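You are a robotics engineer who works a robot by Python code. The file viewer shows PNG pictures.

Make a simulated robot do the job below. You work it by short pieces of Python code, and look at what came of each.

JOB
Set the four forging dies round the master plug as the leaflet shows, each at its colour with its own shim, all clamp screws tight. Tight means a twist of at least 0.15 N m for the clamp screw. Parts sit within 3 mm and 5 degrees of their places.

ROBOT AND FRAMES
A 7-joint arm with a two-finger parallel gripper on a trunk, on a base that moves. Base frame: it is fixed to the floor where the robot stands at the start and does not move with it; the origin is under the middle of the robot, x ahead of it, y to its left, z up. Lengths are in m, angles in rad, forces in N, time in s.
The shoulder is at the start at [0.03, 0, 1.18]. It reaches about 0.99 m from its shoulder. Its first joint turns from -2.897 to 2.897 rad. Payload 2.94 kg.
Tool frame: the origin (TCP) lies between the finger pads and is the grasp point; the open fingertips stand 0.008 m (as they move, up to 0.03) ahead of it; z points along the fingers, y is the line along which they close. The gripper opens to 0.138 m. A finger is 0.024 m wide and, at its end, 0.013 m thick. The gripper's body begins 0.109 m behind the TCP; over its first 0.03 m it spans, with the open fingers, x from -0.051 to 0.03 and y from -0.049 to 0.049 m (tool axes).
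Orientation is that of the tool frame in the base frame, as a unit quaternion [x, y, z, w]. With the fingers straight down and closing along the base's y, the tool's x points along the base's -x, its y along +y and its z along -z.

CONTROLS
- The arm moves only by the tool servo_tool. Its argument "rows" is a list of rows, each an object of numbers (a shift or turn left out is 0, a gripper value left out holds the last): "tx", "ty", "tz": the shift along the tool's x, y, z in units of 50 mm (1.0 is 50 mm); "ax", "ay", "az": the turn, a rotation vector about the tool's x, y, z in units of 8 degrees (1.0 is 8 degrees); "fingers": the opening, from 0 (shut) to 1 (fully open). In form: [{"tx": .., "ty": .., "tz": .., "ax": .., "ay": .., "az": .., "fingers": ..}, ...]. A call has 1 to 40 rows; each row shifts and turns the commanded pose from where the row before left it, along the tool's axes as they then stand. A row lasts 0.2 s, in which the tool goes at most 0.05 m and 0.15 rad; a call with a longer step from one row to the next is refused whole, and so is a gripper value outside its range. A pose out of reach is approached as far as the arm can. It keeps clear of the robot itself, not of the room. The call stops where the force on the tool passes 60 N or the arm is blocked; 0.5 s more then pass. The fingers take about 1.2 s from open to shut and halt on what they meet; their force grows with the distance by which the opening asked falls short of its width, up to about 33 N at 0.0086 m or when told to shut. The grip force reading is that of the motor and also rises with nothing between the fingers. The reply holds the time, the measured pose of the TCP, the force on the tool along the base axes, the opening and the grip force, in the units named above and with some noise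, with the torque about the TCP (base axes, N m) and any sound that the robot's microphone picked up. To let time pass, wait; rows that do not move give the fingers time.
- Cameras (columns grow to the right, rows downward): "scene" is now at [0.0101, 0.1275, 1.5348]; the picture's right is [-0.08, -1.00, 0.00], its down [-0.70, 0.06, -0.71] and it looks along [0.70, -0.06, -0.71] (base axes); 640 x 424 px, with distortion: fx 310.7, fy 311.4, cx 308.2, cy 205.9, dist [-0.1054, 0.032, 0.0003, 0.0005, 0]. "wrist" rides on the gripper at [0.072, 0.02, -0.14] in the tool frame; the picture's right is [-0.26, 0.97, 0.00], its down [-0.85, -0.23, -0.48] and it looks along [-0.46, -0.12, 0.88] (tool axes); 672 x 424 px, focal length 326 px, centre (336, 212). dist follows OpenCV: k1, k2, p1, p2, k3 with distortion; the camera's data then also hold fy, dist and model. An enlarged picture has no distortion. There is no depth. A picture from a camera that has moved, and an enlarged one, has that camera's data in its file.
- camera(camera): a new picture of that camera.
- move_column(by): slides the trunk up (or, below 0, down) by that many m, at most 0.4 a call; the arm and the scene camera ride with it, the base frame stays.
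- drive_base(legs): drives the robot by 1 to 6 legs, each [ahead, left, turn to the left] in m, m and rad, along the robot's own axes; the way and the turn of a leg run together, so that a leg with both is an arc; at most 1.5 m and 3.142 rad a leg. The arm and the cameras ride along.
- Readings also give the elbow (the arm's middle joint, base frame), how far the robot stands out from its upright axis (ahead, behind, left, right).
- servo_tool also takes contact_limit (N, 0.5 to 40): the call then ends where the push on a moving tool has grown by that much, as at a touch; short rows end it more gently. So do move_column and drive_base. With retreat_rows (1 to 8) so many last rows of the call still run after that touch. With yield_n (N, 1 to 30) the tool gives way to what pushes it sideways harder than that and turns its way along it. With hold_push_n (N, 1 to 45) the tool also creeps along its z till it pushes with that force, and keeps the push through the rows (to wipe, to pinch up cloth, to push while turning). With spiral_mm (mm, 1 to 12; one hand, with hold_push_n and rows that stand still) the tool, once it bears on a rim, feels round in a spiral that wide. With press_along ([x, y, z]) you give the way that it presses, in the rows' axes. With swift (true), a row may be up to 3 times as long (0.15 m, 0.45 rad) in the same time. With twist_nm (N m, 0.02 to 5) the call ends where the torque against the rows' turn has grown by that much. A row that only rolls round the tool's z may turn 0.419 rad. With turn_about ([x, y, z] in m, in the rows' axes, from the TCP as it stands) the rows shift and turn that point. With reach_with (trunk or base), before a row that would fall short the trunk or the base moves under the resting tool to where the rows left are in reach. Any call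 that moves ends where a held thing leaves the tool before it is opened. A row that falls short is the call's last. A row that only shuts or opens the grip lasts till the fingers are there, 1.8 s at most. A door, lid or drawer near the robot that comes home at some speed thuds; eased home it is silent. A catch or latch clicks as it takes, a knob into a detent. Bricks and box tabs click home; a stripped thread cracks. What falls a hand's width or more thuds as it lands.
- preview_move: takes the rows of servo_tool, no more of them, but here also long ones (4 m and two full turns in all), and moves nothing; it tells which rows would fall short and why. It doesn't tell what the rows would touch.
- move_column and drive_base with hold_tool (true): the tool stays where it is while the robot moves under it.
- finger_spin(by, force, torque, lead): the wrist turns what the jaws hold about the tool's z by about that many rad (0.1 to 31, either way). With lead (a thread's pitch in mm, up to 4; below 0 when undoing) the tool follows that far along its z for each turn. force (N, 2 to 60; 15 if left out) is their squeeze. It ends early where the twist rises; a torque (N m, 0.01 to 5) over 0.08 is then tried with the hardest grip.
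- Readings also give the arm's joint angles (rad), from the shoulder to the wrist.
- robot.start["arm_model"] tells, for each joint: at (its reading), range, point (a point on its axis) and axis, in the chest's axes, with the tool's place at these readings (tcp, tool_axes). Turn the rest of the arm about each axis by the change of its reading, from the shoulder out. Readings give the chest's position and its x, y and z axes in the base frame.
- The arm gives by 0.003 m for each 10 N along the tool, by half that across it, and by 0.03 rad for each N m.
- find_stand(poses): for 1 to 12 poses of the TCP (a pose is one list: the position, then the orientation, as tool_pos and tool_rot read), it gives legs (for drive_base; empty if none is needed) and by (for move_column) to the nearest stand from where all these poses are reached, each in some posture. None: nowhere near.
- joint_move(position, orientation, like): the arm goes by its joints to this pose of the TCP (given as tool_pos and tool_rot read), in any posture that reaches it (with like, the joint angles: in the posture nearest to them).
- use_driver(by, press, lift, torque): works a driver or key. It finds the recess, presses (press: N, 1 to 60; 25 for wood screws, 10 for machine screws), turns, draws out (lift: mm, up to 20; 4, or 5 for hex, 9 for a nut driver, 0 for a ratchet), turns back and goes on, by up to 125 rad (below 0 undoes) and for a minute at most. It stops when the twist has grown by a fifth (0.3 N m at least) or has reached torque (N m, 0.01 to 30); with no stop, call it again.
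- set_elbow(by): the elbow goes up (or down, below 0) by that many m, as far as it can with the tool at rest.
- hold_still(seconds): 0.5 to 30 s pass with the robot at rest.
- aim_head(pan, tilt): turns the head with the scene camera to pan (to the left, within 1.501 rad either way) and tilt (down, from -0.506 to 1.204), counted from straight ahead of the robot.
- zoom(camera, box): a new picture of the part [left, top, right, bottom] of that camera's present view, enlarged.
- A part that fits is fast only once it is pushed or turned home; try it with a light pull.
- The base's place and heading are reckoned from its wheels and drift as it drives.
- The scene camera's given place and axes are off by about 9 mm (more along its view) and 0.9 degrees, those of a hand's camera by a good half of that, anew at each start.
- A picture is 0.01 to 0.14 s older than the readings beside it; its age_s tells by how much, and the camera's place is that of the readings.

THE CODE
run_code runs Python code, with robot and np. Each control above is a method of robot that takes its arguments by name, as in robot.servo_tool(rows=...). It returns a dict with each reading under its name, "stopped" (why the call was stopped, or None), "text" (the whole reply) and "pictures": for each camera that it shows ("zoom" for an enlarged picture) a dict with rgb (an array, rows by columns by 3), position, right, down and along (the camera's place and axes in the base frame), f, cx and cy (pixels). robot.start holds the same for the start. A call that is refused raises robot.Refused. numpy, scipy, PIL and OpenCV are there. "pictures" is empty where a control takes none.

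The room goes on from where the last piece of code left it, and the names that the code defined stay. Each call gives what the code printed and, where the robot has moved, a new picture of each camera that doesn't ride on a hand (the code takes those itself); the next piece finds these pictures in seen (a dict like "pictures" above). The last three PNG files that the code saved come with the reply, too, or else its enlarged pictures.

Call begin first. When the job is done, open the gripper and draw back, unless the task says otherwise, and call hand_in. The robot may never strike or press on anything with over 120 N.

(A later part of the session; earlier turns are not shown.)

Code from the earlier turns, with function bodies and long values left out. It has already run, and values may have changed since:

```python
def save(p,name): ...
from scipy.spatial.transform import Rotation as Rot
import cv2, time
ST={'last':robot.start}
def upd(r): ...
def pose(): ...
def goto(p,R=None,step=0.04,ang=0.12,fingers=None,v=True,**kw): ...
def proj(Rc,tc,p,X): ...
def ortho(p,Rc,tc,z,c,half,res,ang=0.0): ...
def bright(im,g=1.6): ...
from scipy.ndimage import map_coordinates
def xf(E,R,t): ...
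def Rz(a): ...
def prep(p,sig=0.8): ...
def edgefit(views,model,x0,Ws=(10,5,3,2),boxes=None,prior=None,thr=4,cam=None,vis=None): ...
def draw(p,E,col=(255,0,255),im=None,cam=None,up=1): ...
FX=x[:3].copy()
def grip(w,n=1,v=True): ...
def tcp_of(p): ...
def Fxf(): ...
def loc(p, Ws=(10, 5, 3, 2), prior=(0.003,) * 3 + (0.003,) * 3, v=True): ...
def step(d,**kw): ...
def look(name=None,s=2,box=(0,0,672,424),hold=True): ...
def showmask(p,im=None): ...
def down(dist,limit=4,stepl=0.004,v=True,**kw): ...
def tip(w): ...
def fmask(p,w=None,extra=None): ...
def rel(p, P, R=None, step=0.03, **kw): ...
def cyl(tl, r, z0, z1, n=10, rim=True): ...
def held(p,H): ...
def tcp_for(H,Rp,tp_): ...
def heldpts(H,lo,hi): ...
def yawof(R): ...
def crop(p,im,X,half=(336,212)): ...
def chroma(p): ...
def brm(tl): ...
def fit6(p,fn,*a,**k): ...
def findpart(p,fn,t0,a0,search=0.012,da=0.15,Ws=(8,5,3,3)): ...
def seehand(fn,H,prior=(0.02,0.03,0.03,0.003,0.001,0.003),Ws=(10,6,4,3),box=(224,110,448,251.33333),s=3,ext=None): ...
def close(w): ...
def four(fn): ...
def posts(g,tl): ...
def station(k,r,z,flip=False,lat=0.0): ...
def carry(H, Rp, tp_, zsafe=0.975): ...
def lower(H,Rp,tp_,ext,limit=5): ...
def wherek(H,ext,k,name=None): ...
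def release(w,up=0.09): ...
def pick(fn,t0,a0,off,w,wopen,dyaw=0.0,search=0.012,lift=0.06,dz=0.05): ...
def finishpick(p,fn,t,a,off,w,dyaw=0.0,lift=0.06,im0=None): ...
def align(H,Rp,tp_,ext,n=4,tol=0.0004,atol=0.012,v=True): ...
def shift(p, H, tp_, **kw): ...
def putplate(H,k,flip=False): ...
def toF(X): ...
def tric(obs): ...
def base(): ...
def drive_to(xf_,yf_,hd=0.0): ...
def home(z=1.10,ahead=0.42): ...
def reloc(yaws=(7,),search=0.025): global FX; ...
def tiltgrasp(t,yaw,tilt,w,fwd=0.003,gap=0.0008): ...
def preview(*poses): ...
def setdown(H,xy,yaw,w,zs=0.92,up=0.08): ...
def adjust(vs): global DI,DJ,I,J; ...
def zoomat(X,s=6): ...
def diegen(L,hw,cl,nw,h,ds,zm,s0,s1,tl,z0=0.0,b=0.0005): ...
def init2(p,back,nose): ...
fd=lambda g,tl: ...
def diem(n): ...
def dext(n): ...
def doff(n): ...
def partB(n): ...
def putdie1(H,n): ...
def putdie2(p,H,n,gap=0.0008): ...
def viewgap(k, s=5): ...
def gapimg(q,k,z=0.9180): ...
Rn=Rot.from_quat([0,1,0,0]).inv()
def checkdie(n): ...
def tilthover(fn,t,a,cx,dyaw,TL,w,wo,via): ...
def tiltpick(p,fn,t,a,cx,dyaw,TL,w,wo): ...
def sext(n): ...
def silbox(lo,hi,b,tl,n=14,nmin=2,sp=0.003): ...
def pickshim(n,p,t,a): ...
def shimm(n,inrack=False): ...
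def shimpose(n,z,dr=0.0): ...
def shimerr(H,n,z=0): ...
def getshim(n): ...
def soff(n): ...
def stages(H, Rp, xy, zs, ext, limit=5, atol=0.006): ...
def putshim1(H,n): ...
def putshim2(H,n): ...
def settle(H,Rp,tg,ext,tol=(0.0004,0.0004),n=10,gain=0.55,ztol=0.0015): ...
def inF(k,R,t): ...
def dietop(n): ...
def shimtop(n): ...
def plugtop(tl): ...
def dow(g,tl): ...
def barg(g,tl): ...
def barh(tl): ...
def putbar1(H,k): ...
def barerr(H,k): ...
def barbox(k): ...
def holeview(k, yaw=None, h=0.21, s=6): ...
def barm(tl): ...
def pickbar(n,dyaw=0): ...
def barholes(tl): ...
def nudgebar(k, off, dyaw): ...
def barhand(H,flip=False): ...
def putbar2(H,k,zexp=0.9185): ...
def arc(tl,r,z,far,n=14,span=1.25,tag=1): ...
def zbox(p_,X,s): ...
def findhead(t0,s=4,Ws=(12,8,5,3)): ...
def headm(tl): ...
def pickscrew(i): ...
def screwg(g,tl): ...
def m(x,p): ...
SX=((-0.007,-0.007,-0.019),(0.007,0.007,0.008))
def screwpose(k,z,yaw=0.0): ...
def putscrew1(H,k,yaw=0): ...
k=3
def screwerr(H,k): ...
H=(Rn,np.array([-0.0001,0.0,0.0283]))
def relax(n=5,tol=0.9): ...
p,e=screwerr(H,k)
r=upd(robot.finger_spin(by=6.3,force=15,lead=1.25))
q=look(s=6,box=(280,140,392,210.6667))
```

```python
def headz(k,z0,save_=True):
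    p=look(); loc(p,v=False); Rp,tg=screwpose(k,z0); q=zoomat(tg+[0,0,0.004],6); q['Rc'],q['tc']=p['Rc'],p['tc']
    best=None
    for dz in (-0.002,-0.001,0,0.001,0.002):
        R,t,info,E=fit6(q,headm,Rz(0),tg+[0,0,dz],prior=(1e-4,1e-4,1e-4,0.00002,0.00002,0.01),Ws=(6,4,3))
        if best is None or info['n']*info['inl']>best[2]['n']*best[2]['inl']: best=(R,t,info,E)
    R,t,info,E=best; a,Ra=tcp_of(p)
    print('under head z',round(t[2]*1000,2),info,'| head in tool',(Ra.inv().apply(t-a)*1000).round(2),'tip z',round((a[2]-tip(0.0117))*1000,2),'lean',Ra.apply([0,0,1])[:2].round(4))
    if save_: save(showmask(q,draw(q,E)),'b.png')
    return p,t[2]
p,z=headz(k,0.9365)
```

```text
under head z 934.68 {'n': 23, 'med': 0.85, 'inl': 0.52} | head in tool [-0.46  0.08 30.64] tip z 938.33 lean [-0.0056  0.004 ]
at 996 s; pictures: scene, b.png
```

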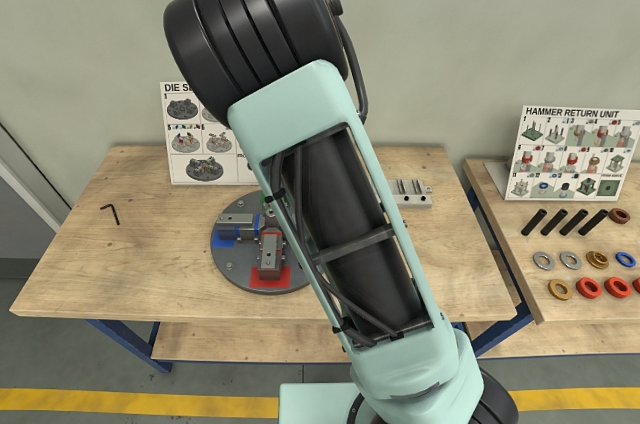

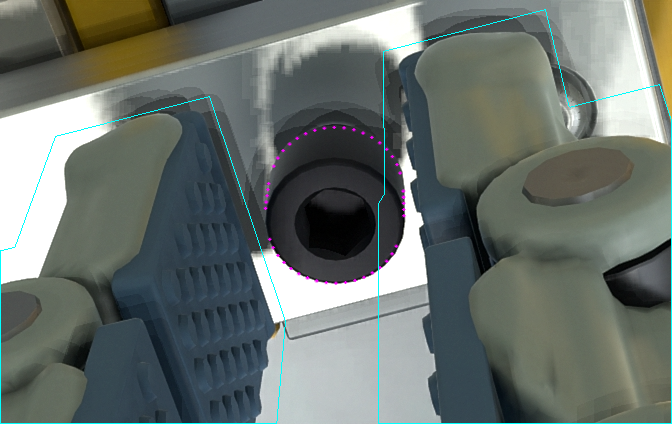

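```python
def curyaw(): return np.degrees(yawof(pose()[1]*Rot.from_quat([0,1,0,0]).inv()))
def roll(deg,**kw):   # about the tool's z; positive is clockwise seen from above
    n=int(np.ceil(abs(deg)/12)); return upd(robot.servo_tool(rows=[dict(az=deg/n/8)]*n,**kw))
def headview(k,z0):
    p=look(); loc(p,v=False); q=zoomat(screwpose(k,z0+0.004)[1],6); q['Rc'],q['tc']=p['Rc'],p['tc']; return p,q
def headfit(k,qs,z0):
    Rp,tg=screwpose(k,z0); best=None
    for dz in (-0.002,0,0.002):
        R,t,info,E=fit6(qs,headm,Rz(0),tg+[0,0,dz],prior=(1e-4,1e-4,1e-4,0.001,0.001,0.01),Ws=(10,6,4,3))
        if best is None or info['n']*info['inl']>best[2]['n']*best[2]['inl']: best=(R,t,info,E)
    R,t,info,E=best; print('head: off axis',(Rp.inv().apply(t-tg)[:2]*1000).round(2),'under head z',round(t[2]*1000,2),info)
    save(np.hstack([draw(q,xf(headm(q['tc']-t),Rz(0),t)) for q in qs[:2]]),'b.png'); return t
step([0,0,0.004]); grip(0.034,v=False)
p1,q1=headview(k,0.936); roll(-90); roll(-90); p2,q2=headview(k,0.936); print(curyaw(),ST['last']['joint angles'])
t=headfit(k,[q1,q2],0.936)
```

```text
5.730622940009333 [-0.264, 0.515, -0.054, 1.883, 0.044, 0.75, 0.209]
head: off axis [ 1.52 -0.52] under head z 937.72 {'n': 58, 'med': 0.39, 'inl': 0.74}
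at 1002 s; pictures: scene, b.png
```

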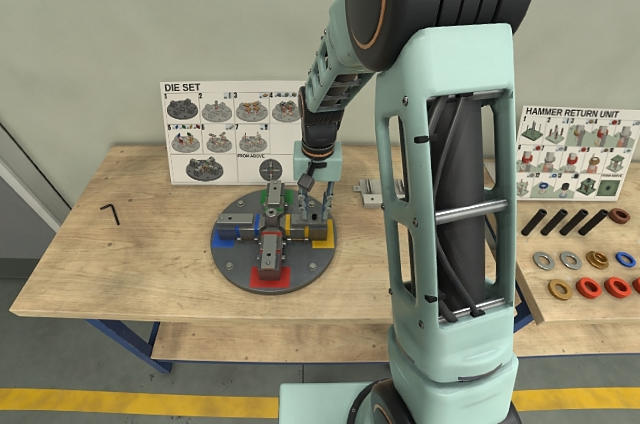

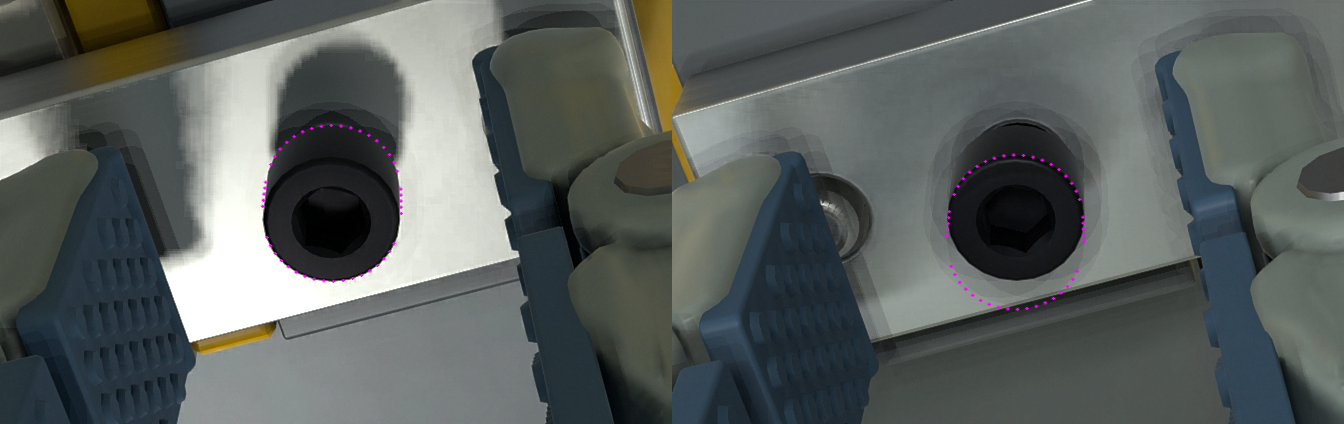

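```python
def headm2(tl):
    return np.vstack([cyl(tl,0.0065,0.0005,0.007,5,rim=False),arc(tl,0.0064,0.0002,False,12),arc(tl,0.00625,0.0079,True,30,1.4),arc(tl,0.0063,0.0078,False,12,1.0)])
def headfit(k,qs,z0,rng=0.005):
    Rp,tg=screwpose(k,z0); zs=np.arange(-rng,rng,0.0002); sc=np.zeros(len(zs))
    for q in qs:
        g=cv2.GaussianBlur(prep(q),(0,0),1.0).mean(-1)
        for j,dz in enumerate(zs):
            t=tg+[0,0,dz]; tl=q['tc']-t; v=0
            ui=proj(q['Rc'],q['tc'],q,arc(tl,0.0058,0.0079,True,16,0.9)[:,:3]+t); uo=proj(q['Rc'],q['tc'],q,arc(tl,0.0067,0.0079,True,16,0.9)[:,:3]+t)
            sc[j]+=np.mean(map_coordinates(g,uo.T[::-1],order=1)-map_coordinates(g,ui.T[::-1],order=1))/max(1,np.mean(map_coordinates(g,uo.T[::-1],order=1)))
    R,t,info,E=fit6(qs,headm2,Rz(0),tg+[0,0,zs[np.argmax(sc)]],prior=(1e-4,1e-4,1e-4,0.0005,0.0005,0.01),Ws=(7,5,3),thr=2)
    print('head: off axis',(Rp.inv().apply(t-tg)[:2]*1000).round(2),'under head z',round(t[2]*1000,2),info)
    save(np.hstack([draw(q,xf(headm2(q['tc']-t),Rz(0),t)) for q in qs[:2]]),'b.png'); return t
t=headfit(k,[q1,q2],0.935)
```

```text
head: off axis [0.04 0.  ] under head z 934.66 {'n': 80, 'med': 0.5, 'inl': 0.64}
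at 1002 s; pictures: b.png
```

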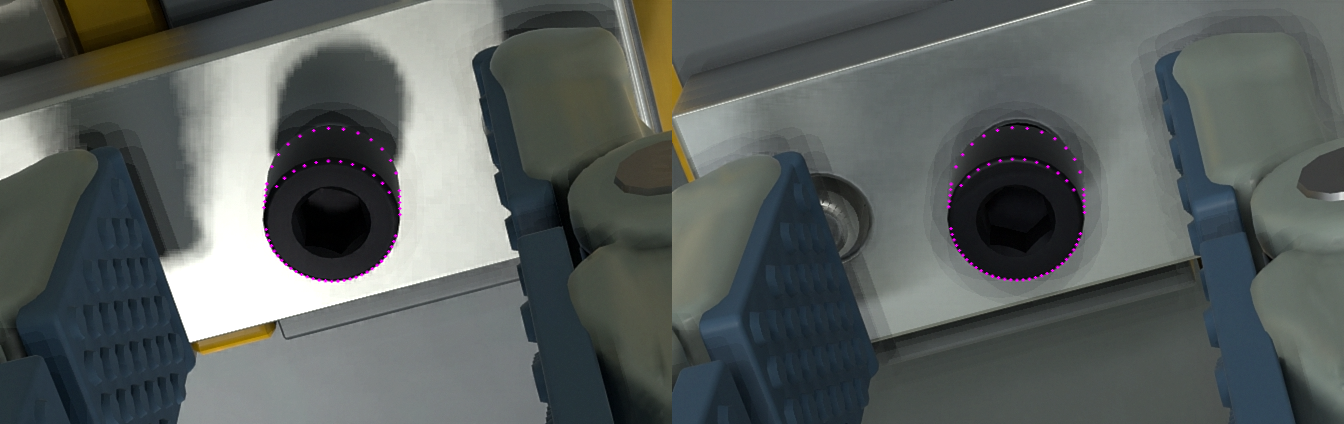

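```python
HS=(Rn,np.array([0.0,0.0001,0.0308]))
def centre(k,z,yaw=0,tol=0.0004):
    Rp,tg=screwpose(k,z,yaw); grip(0.021,v=False)
    p=look(); loc(p,v=False); ea=(held(p,HS)[0]*Rp.inv()).as_rotvec()
    if np.linalg.norm(ea)>0.004: rel(p,*tcp_for(HS,Rp,tg+[0,0,0.002]),contact_limit=4)
    return settle(HS,Rp,tg,SX,tol=(tol,tol),ztol=0.0005,n=12)
p,e,ok=centre(k,0.93466)
r=upd(robot.finger_spin(by=12.6,force=15,lead=1.25)); print(r['text'])
p1,q1=headview(k,0.932); t=headfit(k,[q1],0.9325,0.004); print('tcp',(Fxf()[0].inv().apply(tcp_of(p1)[0]-t)*1000).round(2),curyaw())
```

```text
err mm [0.44, 0.64, 1.63] 0.95
err mm [0.41, 0.63, 0.65] 0.96
err mm [0.46, -0.13, 0.55] 0.96
err mm [0.45, -0.1, 0.57] 0.95
err mm [0.39, -0.42, -0.29] 0.94
err mm [0.41, 0.64, -0.32] 0.97
err mm [-0.59, -0.42, -0.25] 0.92
err mm [-0.6, -0.4, -0.25] 0.93
err mm [0.01, -0.13, 0.08] 0.93
time_s: 1047.6
tool_pos: [0.7716, -0.1066, 0.9636]
tool_rot: [0.999, 0.038, -0.003, 0.001]
contact_force: [-0.5, -0.4, 0.4]
mean force: [-0.22, 0.08, -0.15]
moment: [-0.02, 0.01, 0.01]
opening: 0.0189
grip_force: 0.0
joint angles: [-0.82, 0.667, -0.775, 1.888, 0.618, 0.848, 2.911]
elbow: [0.4934, -0.0854, 1.4491]
trunk travel left (down, up): [-0.4, 0.054]
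robot x, y, heading: [0.303, -0.2705, 0.122]
stands out: [0.583, 0.283, 0.283, 0.283]
chest position: [0.3024, -0.2673, 1.1796]
chest axes: [[0.9923, 0.1241, 0.0], [-0.1241, 0.9923, 0.0], [0.0, 0.0, 1.0]]
head pan, tilt: [0.0, 0.85]
fingers rolled: 12.601
strokes: 5
head: off axis [ 1.2  -0.48] under head z 934.71 {'n': 39, 'med': 0.2, 'inl': 0.72}
tcp [-1.1   0.53 28.9 ] -175.64357048683337
at 1048 s; pictures: scene, b.png
```

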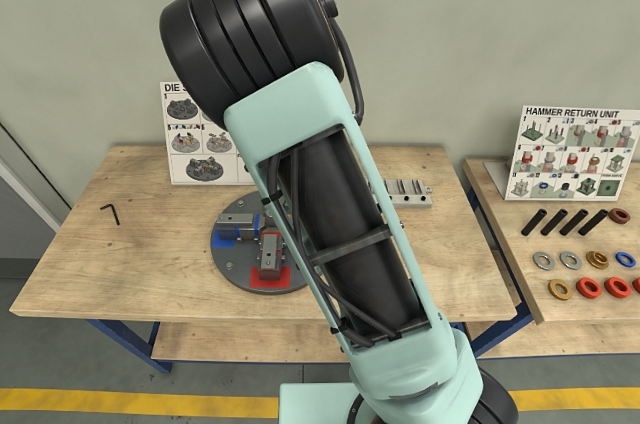

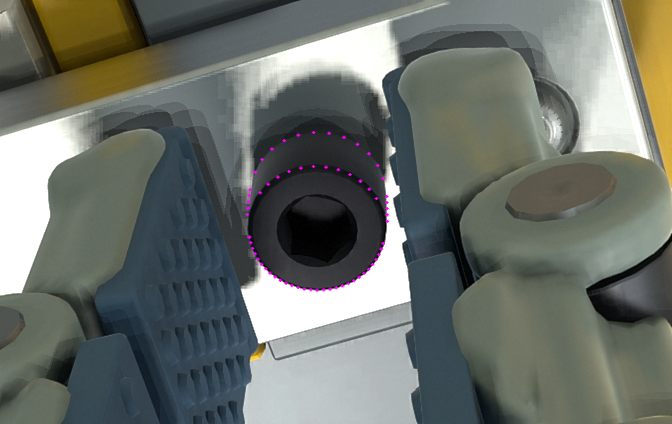

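```python
def measurehead(k,z0):
    step([0,0,0.004]); grip(0.034,v=False)
    p1,q1=headview(k,z0); d=(np.degrees(FX[2])-curyaw())%360
    if d>270: d-=360
    if abs(d)<60: roll(150); p2,q2=headview(k,z0); roll(-150-d)
    else: roll(-d); p2,q2=headview(k,z0)
    return headfit(k,[q1,q2],z0,0.004)
t=measurehead(k,0.932); print(curyaw(),ST['last']['joint angles'])
```

```text
head: off axis [0.02 0.04] under head z 932.11 {'n': 89, 'med': 0.48, 'inl': 0.6}
6.536872790056225 [-0.264, 0.522, -0.052, 1.881, 0.037, 0.749, 0.201]
at 1054 s; pictures: scene, b.png
```

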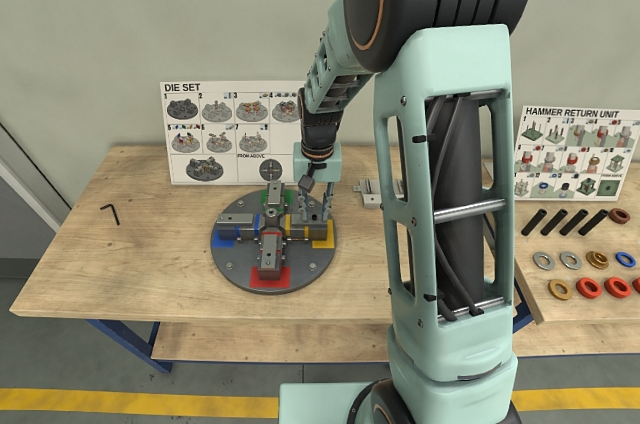

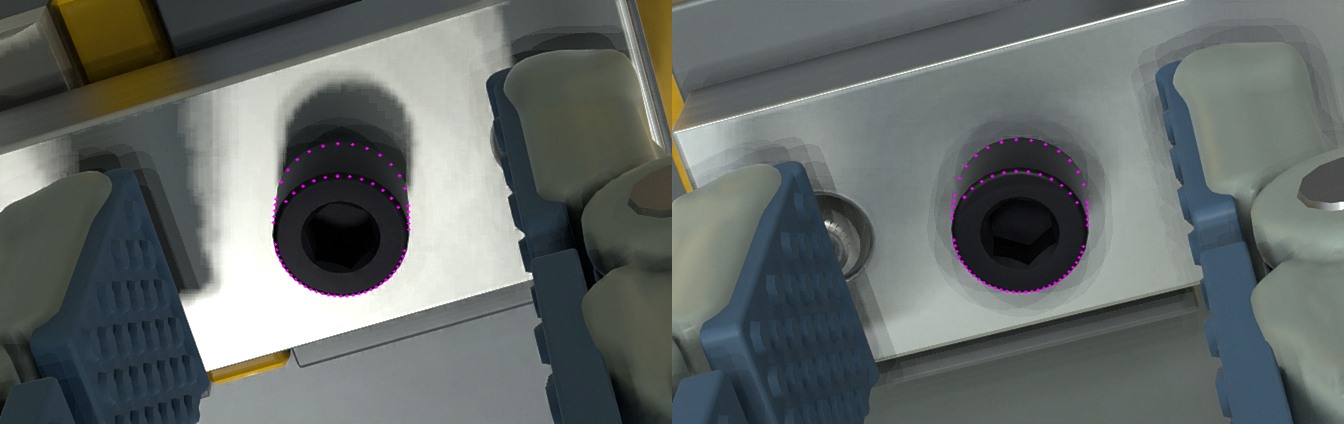

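```python
p,e,ok=centre(k,0.9322)
r=upd(robot.finger_spin(by=10.5,force=15,lead=1.25,torque=0.3)); print(r['text'])
t=measurehead(k,0.9305); print(curyaw())
```

```text
err mm [0.05, 0.25, 1.89] 0.97
err mm [0.07, 0.37, 0.82] 0.91
err mm [0.05, -0.72, -0.1] 1.0
err mm [0.08, 0.26, 0.11] 0.95
time_s: 1093.2
tool_pos: [0.7729, -0.1069, 0.9601]
tool_rot: [0.462, 0.887, -0.002, -0.004]
contact_force: [-0.4, 0.3, 0.2]
mean force: [-0.01, -0.04, -0.2]
moment: [-0.02, 0.0, -0.02]
opening: 0.0188
grip_force: 0.1
joint angles: [-0.438, 0.548, -0.271, 1.885, 0.211, 0.744, 1.131]
elbow: [0.5209, -0.1569, 1.4664]
trunk travel left (down, up): [-0.4, 0.054]
robot x, y, heading: [0.303, -0.2705, 0.122]
stands out: [0.543, 0.283, 0.283, 0.283]
chest position: [0.3024, -0.2673, 1.1797]
chest axes: [[0.9923, 0.1241, 0.0], [-0.1241, 0.9923, 0.0], [0.0, 0.0, 1.0]]
head pan, tilt: [0.0, 0.85]
fingers rolled: 10.507
strokes: 5
head: off axis [-0.26  0.34] under head z 930.68 {'n': 82, 'med': 0.75, 'inl': 0.56}
6.880341209780343
at 1097 s; pictures: scene, b.png
```

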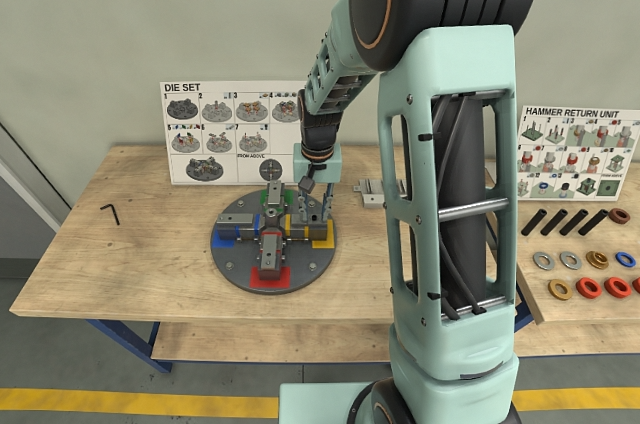

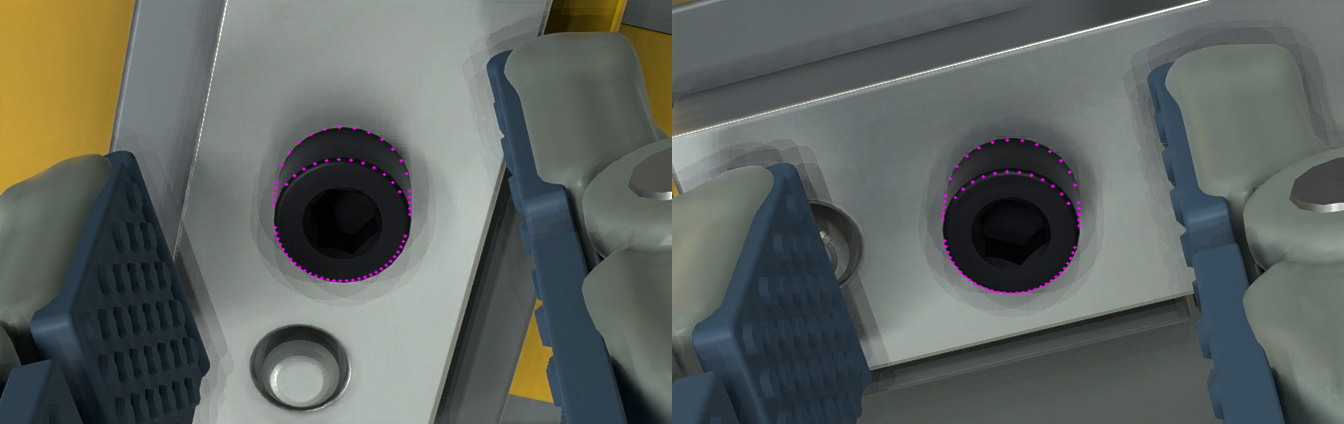

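```python
def twist(n=6):
    m=[upd(robot.hold_still(seconds=0.5))['moment'][2] for i in range(n)]; return round(float(np.mean(m)),3)
p,e,ok=centre(k,0.9303)
grip(0.0); print('start',twist(),ST['last']['mean force'])
for j in range(8):
    r=upd(robot.servo_tool(rows=[dict(az=0.6)]*2,twist_nm=0.3)); T=twist(3); print(round(curyaw(),1),r['moment'],T,ST['last']['mean force'],r['opening'],r['stopped'])
    if r['stopped'] or abs(T)>0.28: break
q=look(s=6,box=(280,140,392,210.6667)); save(bright(q['rgb'],1.8),'b.png')
```

```text
err mm [-0.98, 0.47, 1.62] 0.95
err mm [0.07, 0.5, 0.62] 0.94
err mm [0.01, 0.3, -0.24] 0.99
t 1102.2 pos [0.7723, -0.1055, 0.9604] rot [-0.06, 0.998, 0.003, -0.004] F [-0.8, -0.9, -0.5] M [-0.02, -0.01, -0.05] open 0.0117 grip 32.6 stopped None
start -0.003 [0.14, -1.38, 0.29]
-2.7 [-0.03, -0.03, 0.04] -0.027 [-0.4, -0.78, -2.85] 0.0117 None
-12.5 [0.01, 0.0, 0.06] -0.007 [-1.01, -0.11, -2.66] 0.0117 None
-21.9 [0.01, -0.01, 0.07] 0.017 [-0.95, -0.04, -2.77] 0.0117 None
-31.6 [-0.04, 0.0, 0.07] 0.023 [-0.92, -0.22, -2.78] 0.0117 None
-41.2 [0.03, -0.01, 0.11] 0.0 [-1.14, 0.03, -2.84] 0.0117 None
-50.7 [0.04, 0.02, 0.08] 0.01 [-0.94, -0.7, -2.79] 0.0117 None
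-60.4 [0.01, 0.02, 0.09] 0.013 [-0.95, 0.31, -0.7] 0.0117 None
-69.9 [-0.06, 0.01, 0.11] 0.05 [-0.86, -0.72, -2.9] 0.0117 None
at 1124 s; pictures: scene, b.png
```

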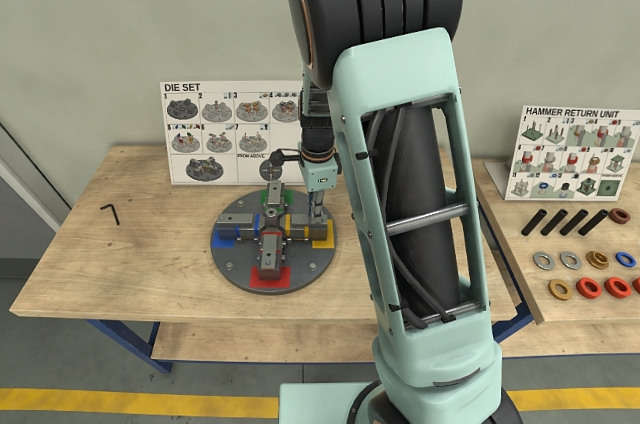

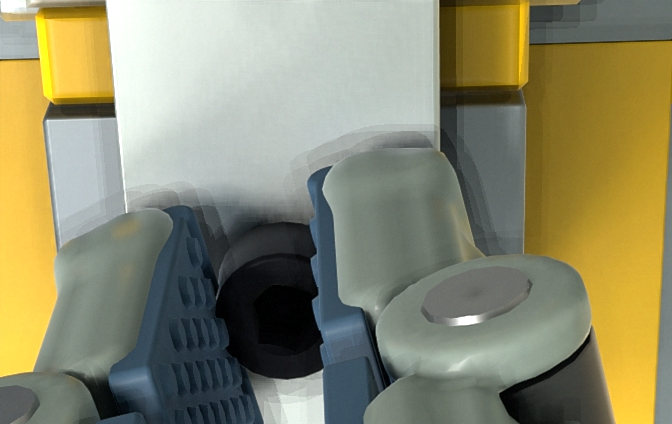

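```python
def hexang(q,k,z):
    t=screwpose(k,z+0.008)[1]; im=ortho(q,q['Rc'],q['tc'],z+0.0075,t,0.008,0.00004,FX[2])[0].astype(np.float32).mean(-1)
    return np.clip(im*255/max(1,np.percentile(im[100:300,100:300],99)),0,255).astype(np.uint8)
ims=[hexang(q2,k,0.9346)]
def hexshot(k,z=0.930):
    p1,q1=headview(k,z); return hexang(q1,k,z)
grip(0.022,v=False); ims.append(hexshot(k)); y0=curyaw()
grip(0.0,v=False); r=upd(robot.servo_tool(rows=[dict(az=0.5)]*5,twist_nm=0.3)); print(curyaw()-y0,r['moment'],r['stopped'],twist(2))
grip(0.022,v=False); ims.append(hexshot(k))
save(np.hstack(ims),'b.png')
```

```text
-19.63930629617316 [0.0, 0.0, 0.06] None 0.07
at 1132 s; pictures: scene, b.png
```

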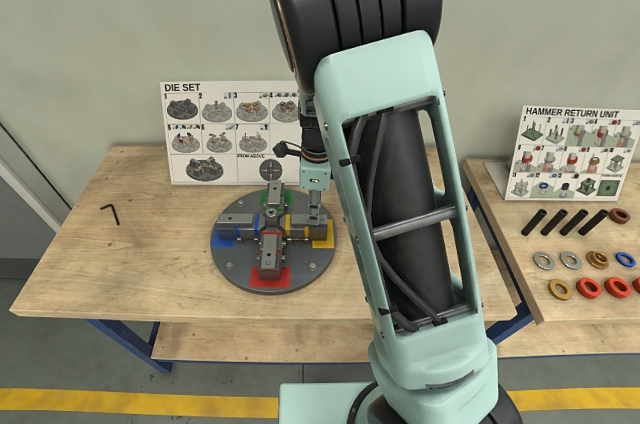

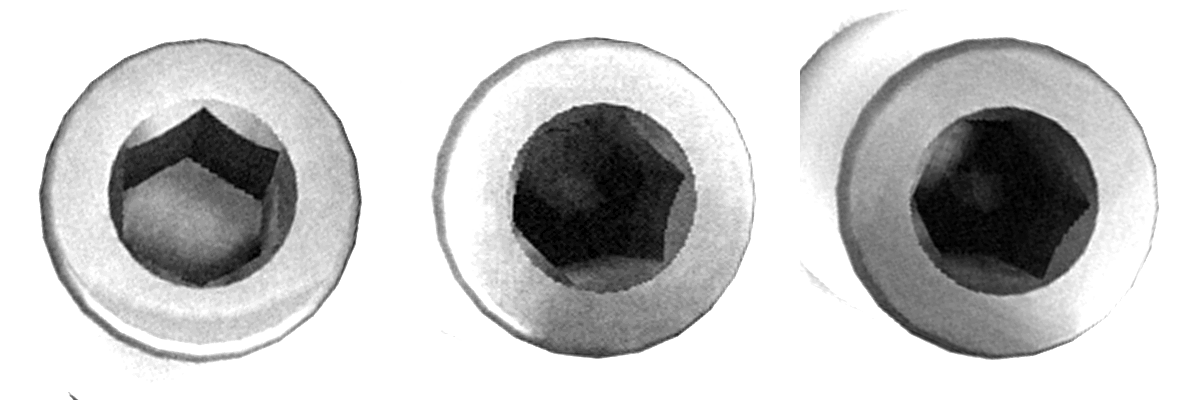

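```python
roll(-(np.degrees(FX[2])-curyaw()))
p,e,ok=centre(k,0.9307)
r=upd(robot.finger_spin(by=4.0,force=20,lead=1.25,torque=0.3)); print(r['text'])
save(hexshot(k),'b.png')
```

```text
err mm [0.21, 0.36, 1.64] 0.96
err mm [0.22, 0.56, 1.49] 0.93
err mm [-0.84, 0.3, 0.67] 0.97
err mm [0.16, -0.64, 0.71] 0.97
err mm [-0.75, 0.62, -0.53] 0.93
err mm [-0.81, 0.43, -0.37] 0.97
err mm [0.23, -0.43, -0.51] 0.92
err mm [0.25, -0.36, 0.54] 0.92
err mm [0.18, -0.58, -0.47] 0.97
err mm [0.18, 0.46, 0.79] 0.92
err mm [0.15, 0.41, 0.62] 0.93
err mm [0.16, -0.53, -0.51] 0.96
err mm [0.18, 0.47, 0.77] 0.92
time_s: 1180.3
tool_pos: [0.7732, -0.105, 0.9614]
tool_rot: [0.44, 0.898, 0.004, -0.003]
contact_force: [0.0, 0.3, -0.4]
mean force: [-0.17, 0.14, -0.53]
moment: [-0.02, 0.03, 0.0]
opening: 0.0207
grip_force: 0.1
joint angles: [-0.415, 0.538, -0.243, 1.897, 0.197, 0.73, 1.094]
elbow: [0.52, -0.1611, 1.4745]
trunk travel left (down, up): [-0.4, 0.054]
robot x, y, heading: [0.303, -0.2705, 0.122]
stands out: [0.542, 0.283, 0.283, 0.283]
chest position: [0.3024, -0.2673, 1.1797]
chest axes: [[0.9923, 0.1241, 0.0], [-0.1241, 0.9923, 0.0], [0.0, 0.0, 1.0]]
head pan, tilt: [0.0, 0.85]
fingers rolled: 3.997
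strokes: 5
at 1181 s; pictures: scene, b.png
```

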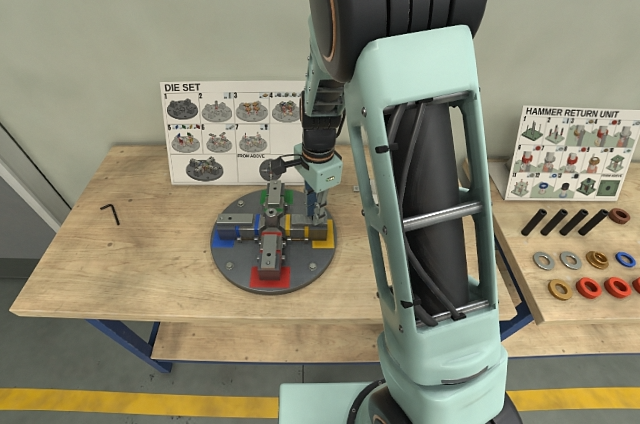

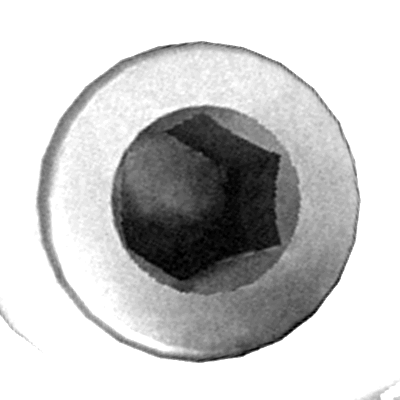

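```python
step([0,0,0.004]); grip(0.034,v=False); roll(-(np.degrees(FX[2])-curyaw()))
t=measurehead(k,0.930); p1,q1=headview(k,0.930); ims=[hexang(q1,k,t[2])]
def centre(k,z,yaw=0,tol=0.00065):
    Rp,tg=screwpose(k,z,yaw); grip(0.021,v=False)
    p=look(); loc(p,v=False); ea=(held(p,HS)[0]*Rp.inv()).as_rotvec()
    if np.linalg.norm(ea)>0.005: rel(p,*tcp_for(HS,Rp,tg+[0,0,0.002]),contact_limit=4)
    return settle(HS,Rp,tg,SX,tol=(tol,tol),ztol=0.0006,n=12)
p,e,ok=centre(k,0.9300)
grip(0.0); y0=curyaw()
for j in range(6):
    r=upd(robot.servo_tool(rows=[dict(az=0.25)]*3,twist_nm=0.35)); T=twist(2); print(round(curyaw()-y0,1),r['moment'],T,ST['last']['mean force'],r['opening'],r['stopped'])
    if r['stopped'] or abs(T)>0.3: break
grip(0.022,v=False); ims.append(hexshot(k,t[2])); save(np.hstack(ims),'c.png')
```

```text
head: off axis [-0.21  0.35] under head z 930.33 {'n': 79, 'med': 0.62, 'inl': 0.63}
err mm [0.01, 0.18, 2.04] 0.93
err mm [0.01, 0.19, -0.0] 0.93
t 1195.9 pos [0.7721, -0.1054, 0.9611] rot [-0.061, 0.998, -0.002, 0.001] F [-0.5, -0.5, 0.5] M [-0.03, -0.01, -0.03] open 0.0115 grip 33.0 stopped None
-6.2 [0.01, 0.04, 0.24] 0.08 [-0.18, 0.29, -0.05] 0.012 None
-12.0 [0.02, -0.02, 0.24] 0.12 [-0.28, -0.03, 0.0] 0.012 None
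-17.8 [-0.08, 0.04, 0.16] 0.11 [0.0, -0.82, 0.13] 0.0125 None
-24.1 [-0.08, 0.04, 0.22] 0.11 [-0.06, -2.74, -0.02] 0.0127 None
-29.8 [-0.01, -0.02, 0.16] 0.12 [0.04, -0.27, 0.13] 0.0132 None
-36.1 [0.05, -0.01, 0.1] 0.065 [-0.71, -0.64, -3.19] 0.0132 None
at 1210 s; pictures: scene, b.png, c.png
```

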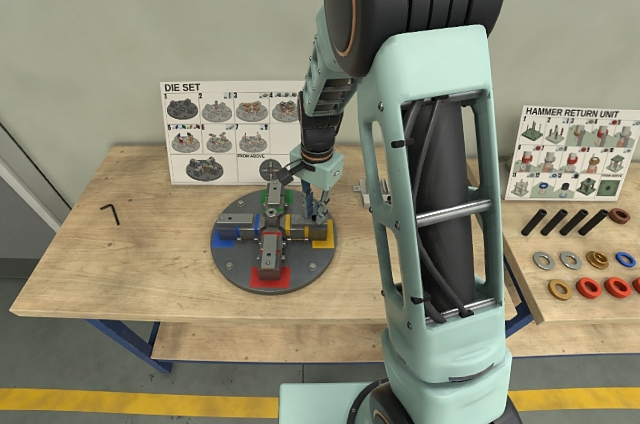

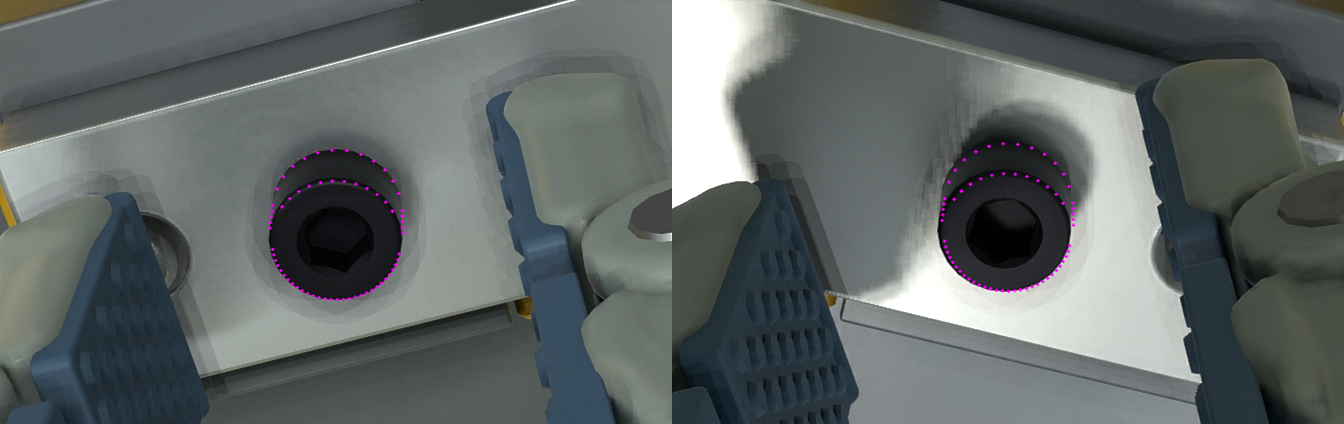

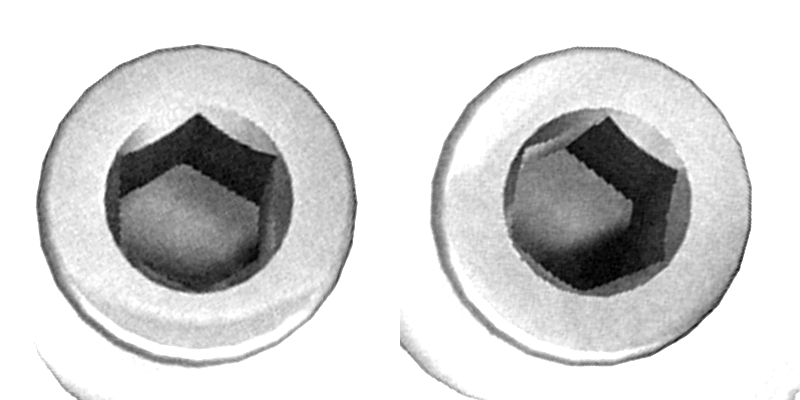

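```python
def hexphase(im):
    # clockwise angle (deg, mod 60) of a socket corner from the fixture's x
    m=(im<200).astype(np.uint8); g=cv2.GaussianBlur(im.astype(np.float32),(0,0),2)
    th=np.linspace(0,2*np.pi,180,endpoint=False); best=None
    for cx in range(188,213,1):
        for cy in range(188,213,1):
            f=lambda r:map_coordinates(g,[cy-r*np.cos(th[::4]),cx+r*np.sin(th[::4])],order=1)
            s=(f(99)-f(88)).sum()
            if best is None or s>best[0]: best=(s,cx,cy)
    _,cx,cy=best; v=np.mean([map_coordinates(g,[cy-r*np.cos(th),cx+r*np.sin(th)],order=1) for r in (74,77,80,83)],0)
    return float(np.degrees(np.angle(-(np.log(v+20)*np.exp(6j*th)).sum()))/6)
print([round(hexphase(i),1) for i in ims])
def yawF(): return (curyaw()-np.degrees(FX[2])+180)%360-180
HD=(Rn,np.array([0.0,0.0001,0.0290]))
def tighten(k,base_yaw,strokes=3,deg=16,per=4,tw=0.4):
    # base_yaw: tool yaw (fixture frame) at which the fingers stand beside the dowel
    ims=[hexshot(k)]; a=hexphase(ims[0]); print('socket',round(a,1))
    for j in range(strokes):
        y=base_yaw+8+((-a-base_yaw-8+30)%60-30); y=min(y,base_yaw+36)
        if j==0:
            step([0,0,0.003]); roll(yawF()-y); grip(0.019,v=False)
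            Rp,tg=screwpose(k,0.9303,y); p,e,ok=settle(HD,Rp,tg,SX,tol=(0.00065,0.00065),ztol=0.0006,n=12)
        else: roll(yawF()-y)
        r0=grip(0.0,v=False)
        r=upd(robot.servo_tool(rows=[dict(az=per/8)]*int(deg/per),twist_nm=tw)); print('from',round(y,1),'to',round(yawF(),1),'opening',r0['opening'],r['opening'],'M',r['moment'],'F',r['contact_force'],r['stopped'])
        grip(0.019,v=False); ims.append(hexshot(k)); a2=hexphase(ims[-1]); print('socket',round(a2,1),'advance',round((a2-a+30)%60-30,1)); a=a2
    save(np.hstack(ims),'c.png')
tighten(3,-90,strokes=3,tw=0.3)
```

```text
[-0.5, 11.0]
socket 9.3
err mm [-0.44, -0.7, 4.98] 0.96
err mm [-0.78, -0.41, 0.83] 0.99
err mm [-0.27, 0.41, -0.32] 0.95
from -69.3 to -84.8 opening 0.0116 0.0131 M [-0.03, 0.05, 0.23] F [-2.7, -0.8, 0.2] None
socket 14.2 advance 4.9
from -74.2 to -89.5 opening 0.0114 0.0129 M [-0.02, 0.06, 0.19] F [-1.8, -0.5, 2.5] None
socket 22.5 advance 8.3
from -82.5 to -98.6 opening 0.0124 0.013 M [-0.02, 0.03, 0.19] F [-0.9, 0.2, 0.8] None
socket 23.5 advance 1.0
at 1228 s; pictures: scene, c.png
```

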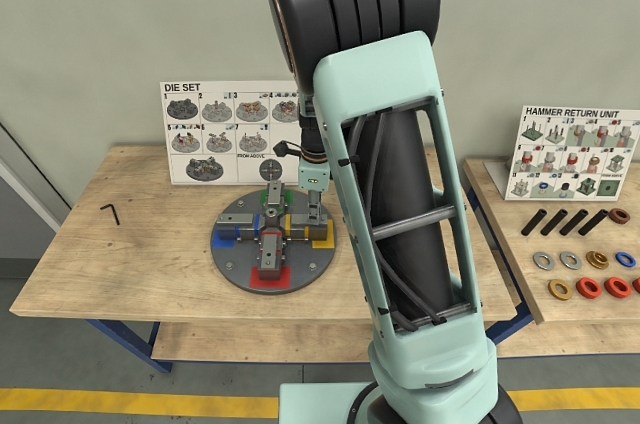

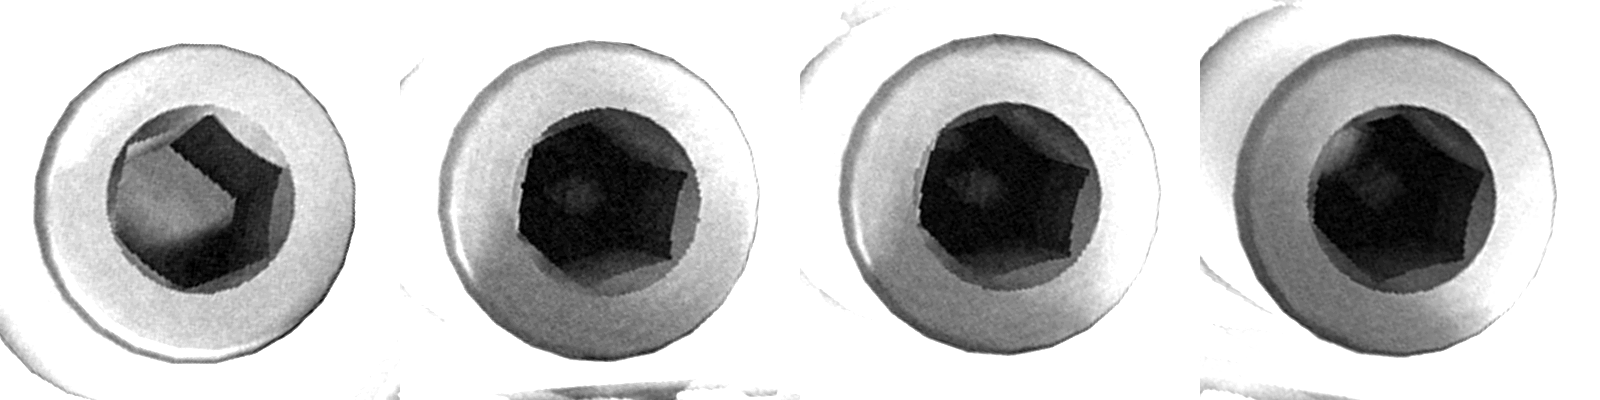

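```python
step([0,0,0.004]); roll(yawF()+13)
p,e,ok=centre(k,0.9305,yaw=yawF())
i0=hexshot(k)
r=upd(robot.finger_spin(by=2.0,force=33,lead=1.25,torque=0.2)); print(r['text'])
save(np.hstack([i0,hexshot(k)]),'c.png')
```

```text
err mm [0.12, 0.33, 1.92] 0.98
err mm [0.09, 0.25, 1.07] 0.97
err mm [0.14, 0.25, 1.08] 0.95
err mm [0.12, 0.25, 0.01] 0.97
time_s: 1246.4
tool_pos: [0.7722, -0.1055, 0.9617]
tool_rot: [0.095, 0.996, 0.001, -0.002]
contact_force: [1.0, -0.3, -1.2]
mean force: [0.26, -0.04, 0.01]
moment: [0.05, -0.01, 0.03]
opening: 0.0191
grip_force: 0.0
joint angles: [-0.278, 0.531, -0.07, 1.89, 0.058, 0.728, 0.485]
elbow: [0.5258, -0.1833, 1.4723]
trunk travel left (down, up): [-0.4, 0.054]
robot x, y, heading: [0.303, -0.2705, 0.122]
stands out: [0.54, 0.283, 0.283, 0.283]
chest position: [0.3024, -0.2673, 1.1797]
chest axes: [[0.9923, 0.1241, 0.0], [-0.1241, 0.9923, 0.0], [0.0, 0.0, 1.0]]
head pan, tilt: [0.0, 0.85]
fingers rolled: 0.035
strokes: 2
stopped: the twist at the wrist rose to the torque asked for
at 1247 s; pictures: scene, c.png
```

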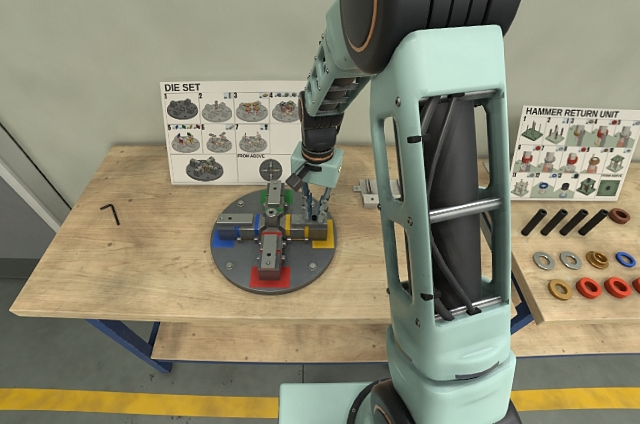

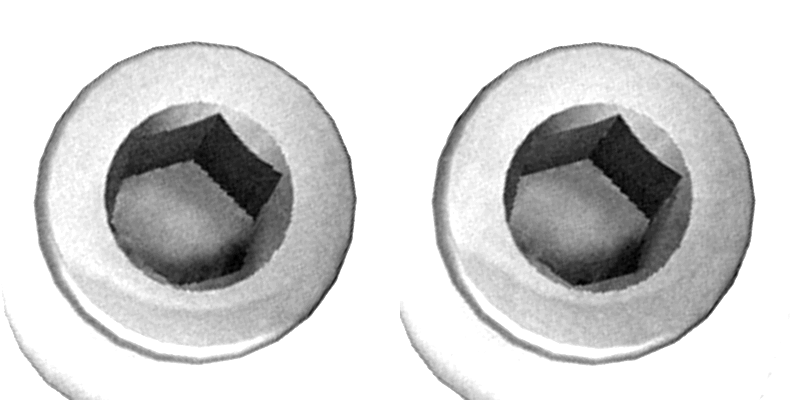

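```python
def tail(r): return ' | '.join(r['text'].split('head pan')[1].split('\n')[1:])
ims=[]
for tq in (0.24,0.27):
    roll(yawF()+13)
    r=upd(robot.finger_spin(by=0.8,force=33,lead=1.25,torque=tq)); print(tq,tail(r),round(yawF(),1),r['tool_pos'])
    ims.append(hexshot(k))
save(np.hstack(ims),'c.png')
```

```text
0.24 fingers rolled: 0.017 | strokes: 2 | stopped: the twist at the wrist rose to the torque asked for -20.0 [0.7721, -0.1055, 0.9614]
0.27 fingers rolled: 0.803 | strokes: 2 -63.3 [0.7721, -0.1054, 0.9614]
at 1271 s; pictures: scene, c.png
```

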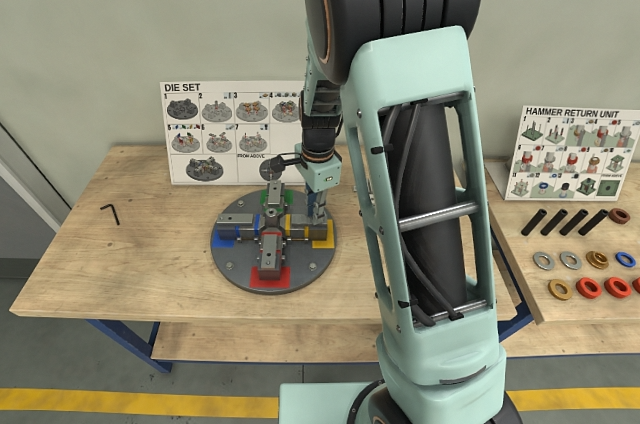

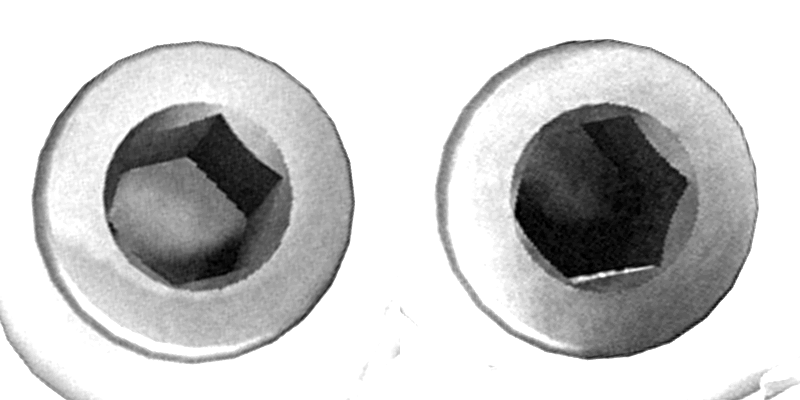

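```python
def lift_off():
    grip(0.03,v=False); goto(pose()[0]+[0,0,0.03],step=0.01,v=False); goto(pose()[0]+[0,0,0.05],v=False)
    d=(np.degrees(FX[2])-curyaw()+90)%360-90; roll(-d)
_fh=findhead
def findhead(t0,s=4):
    upd(robot.hold_still(seconds=0.5)); q=zoomat(np.array(t0)+[0,0,0.004],s); q['tp']=np.array(ST['last']['tool_pos'])
    q['tc']=q['tc']+[0,0,0.5*(q['tp'][2]-0.0003-tcp_of(q)[0][2])]
    t,a,info,E=findpart(q,headm,t0,0.0,0.003,0.0); return q,t,info,showmask(q,draw(q,E))
def getscrew(i):
    H,im=pickscrew(i)
    q=look(s=6,box=(280,140,392,210.6667)); a0,Ra=tcp_of(q); q['mask'][:]=255
    def m(x,p):
        R=Ra*Rn*Rot.from_rotvec([x[0],x[1],0]); t=a0+Ra.apply(x[2:5]); return xf(screwg(x[5:],R.inv().apply(p['tc']-t)),R,t)
    x,info=edgefit([q],m,[0,0,*H[1],0.0165],Ws=(12,8,5,3),prior=[0.002,0.02,0.001,0.0003,0.0001,0.0002]); print('in hand',(x*1000).round(2),info)
    save(np.hstack([im,draw(q,m(x,q))]),'a.png'); return (Rn,np.array([x[2],0.0001,x[4]]))
lift_off(); print(ST['last']['joint angles'])
H=getscrew(1); k=2; putscrew1(H,k)
```

```text
[-0.276, 0.394, -0.068, 1.829, 0.037, 0.923, 0.192]
[ 0.44  0.41 -6.71] [0.0065 0.0018 0.0024] {'n': 26, 'med': 0.43, 'inl': 0.96, 'dz': np.float64(0.03)}
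[-0.97 -0.9   0.39] [0.0066 0.0019 0.0031] {'n': 32, 'med': 0.07, 'inl': 0.91, 'dz': np.float64(0.01)}
[ 0.34 -0.76 -0.45] [0.0059 0.0022 0.0026] {'n': 28, 'med': 0.24, 'inl': 1.0, 'dz': np.float64(0.03)}
[0.16 0.09 0.06] [0.0078 0.0009 0.0021] {'n': 30, 'med': 0.16, 'inl': 0.93, 'dz': np.float64(0.02)}
head in hand [-0.15624493  0.2        28.60189595]
t 1285.8 pos [0.9172, -0.311, 0.8996] rot [-0.061, 0.998, 0.002, -0.001] F [0.7, -0.6, 0.3] M [0.01, -0.03, 0.04] open 0.0114 grip 32.9 stopped None
Traceback (most recent call last):
  File "code126", line 18, in <module>
    H=getscrew(1); k=2; putscrew1(H,k)
  File "code126", line 11, in getscrew
    H,im=pickscrew(i)
         ~~~~~~~~~^^^
  File "code107", line 15, in pickscrew
    r=grip(0.0); assert abs(r['opening']-0.013)<0.0015
                        ^^^^^^^^^^^^^^^^^^^^^^^^^^^^^^
AssertionError
at 1286 s; pictures: scene, 3418_zoom.png, 3422_zoom.png, 3426_zoom.png
```

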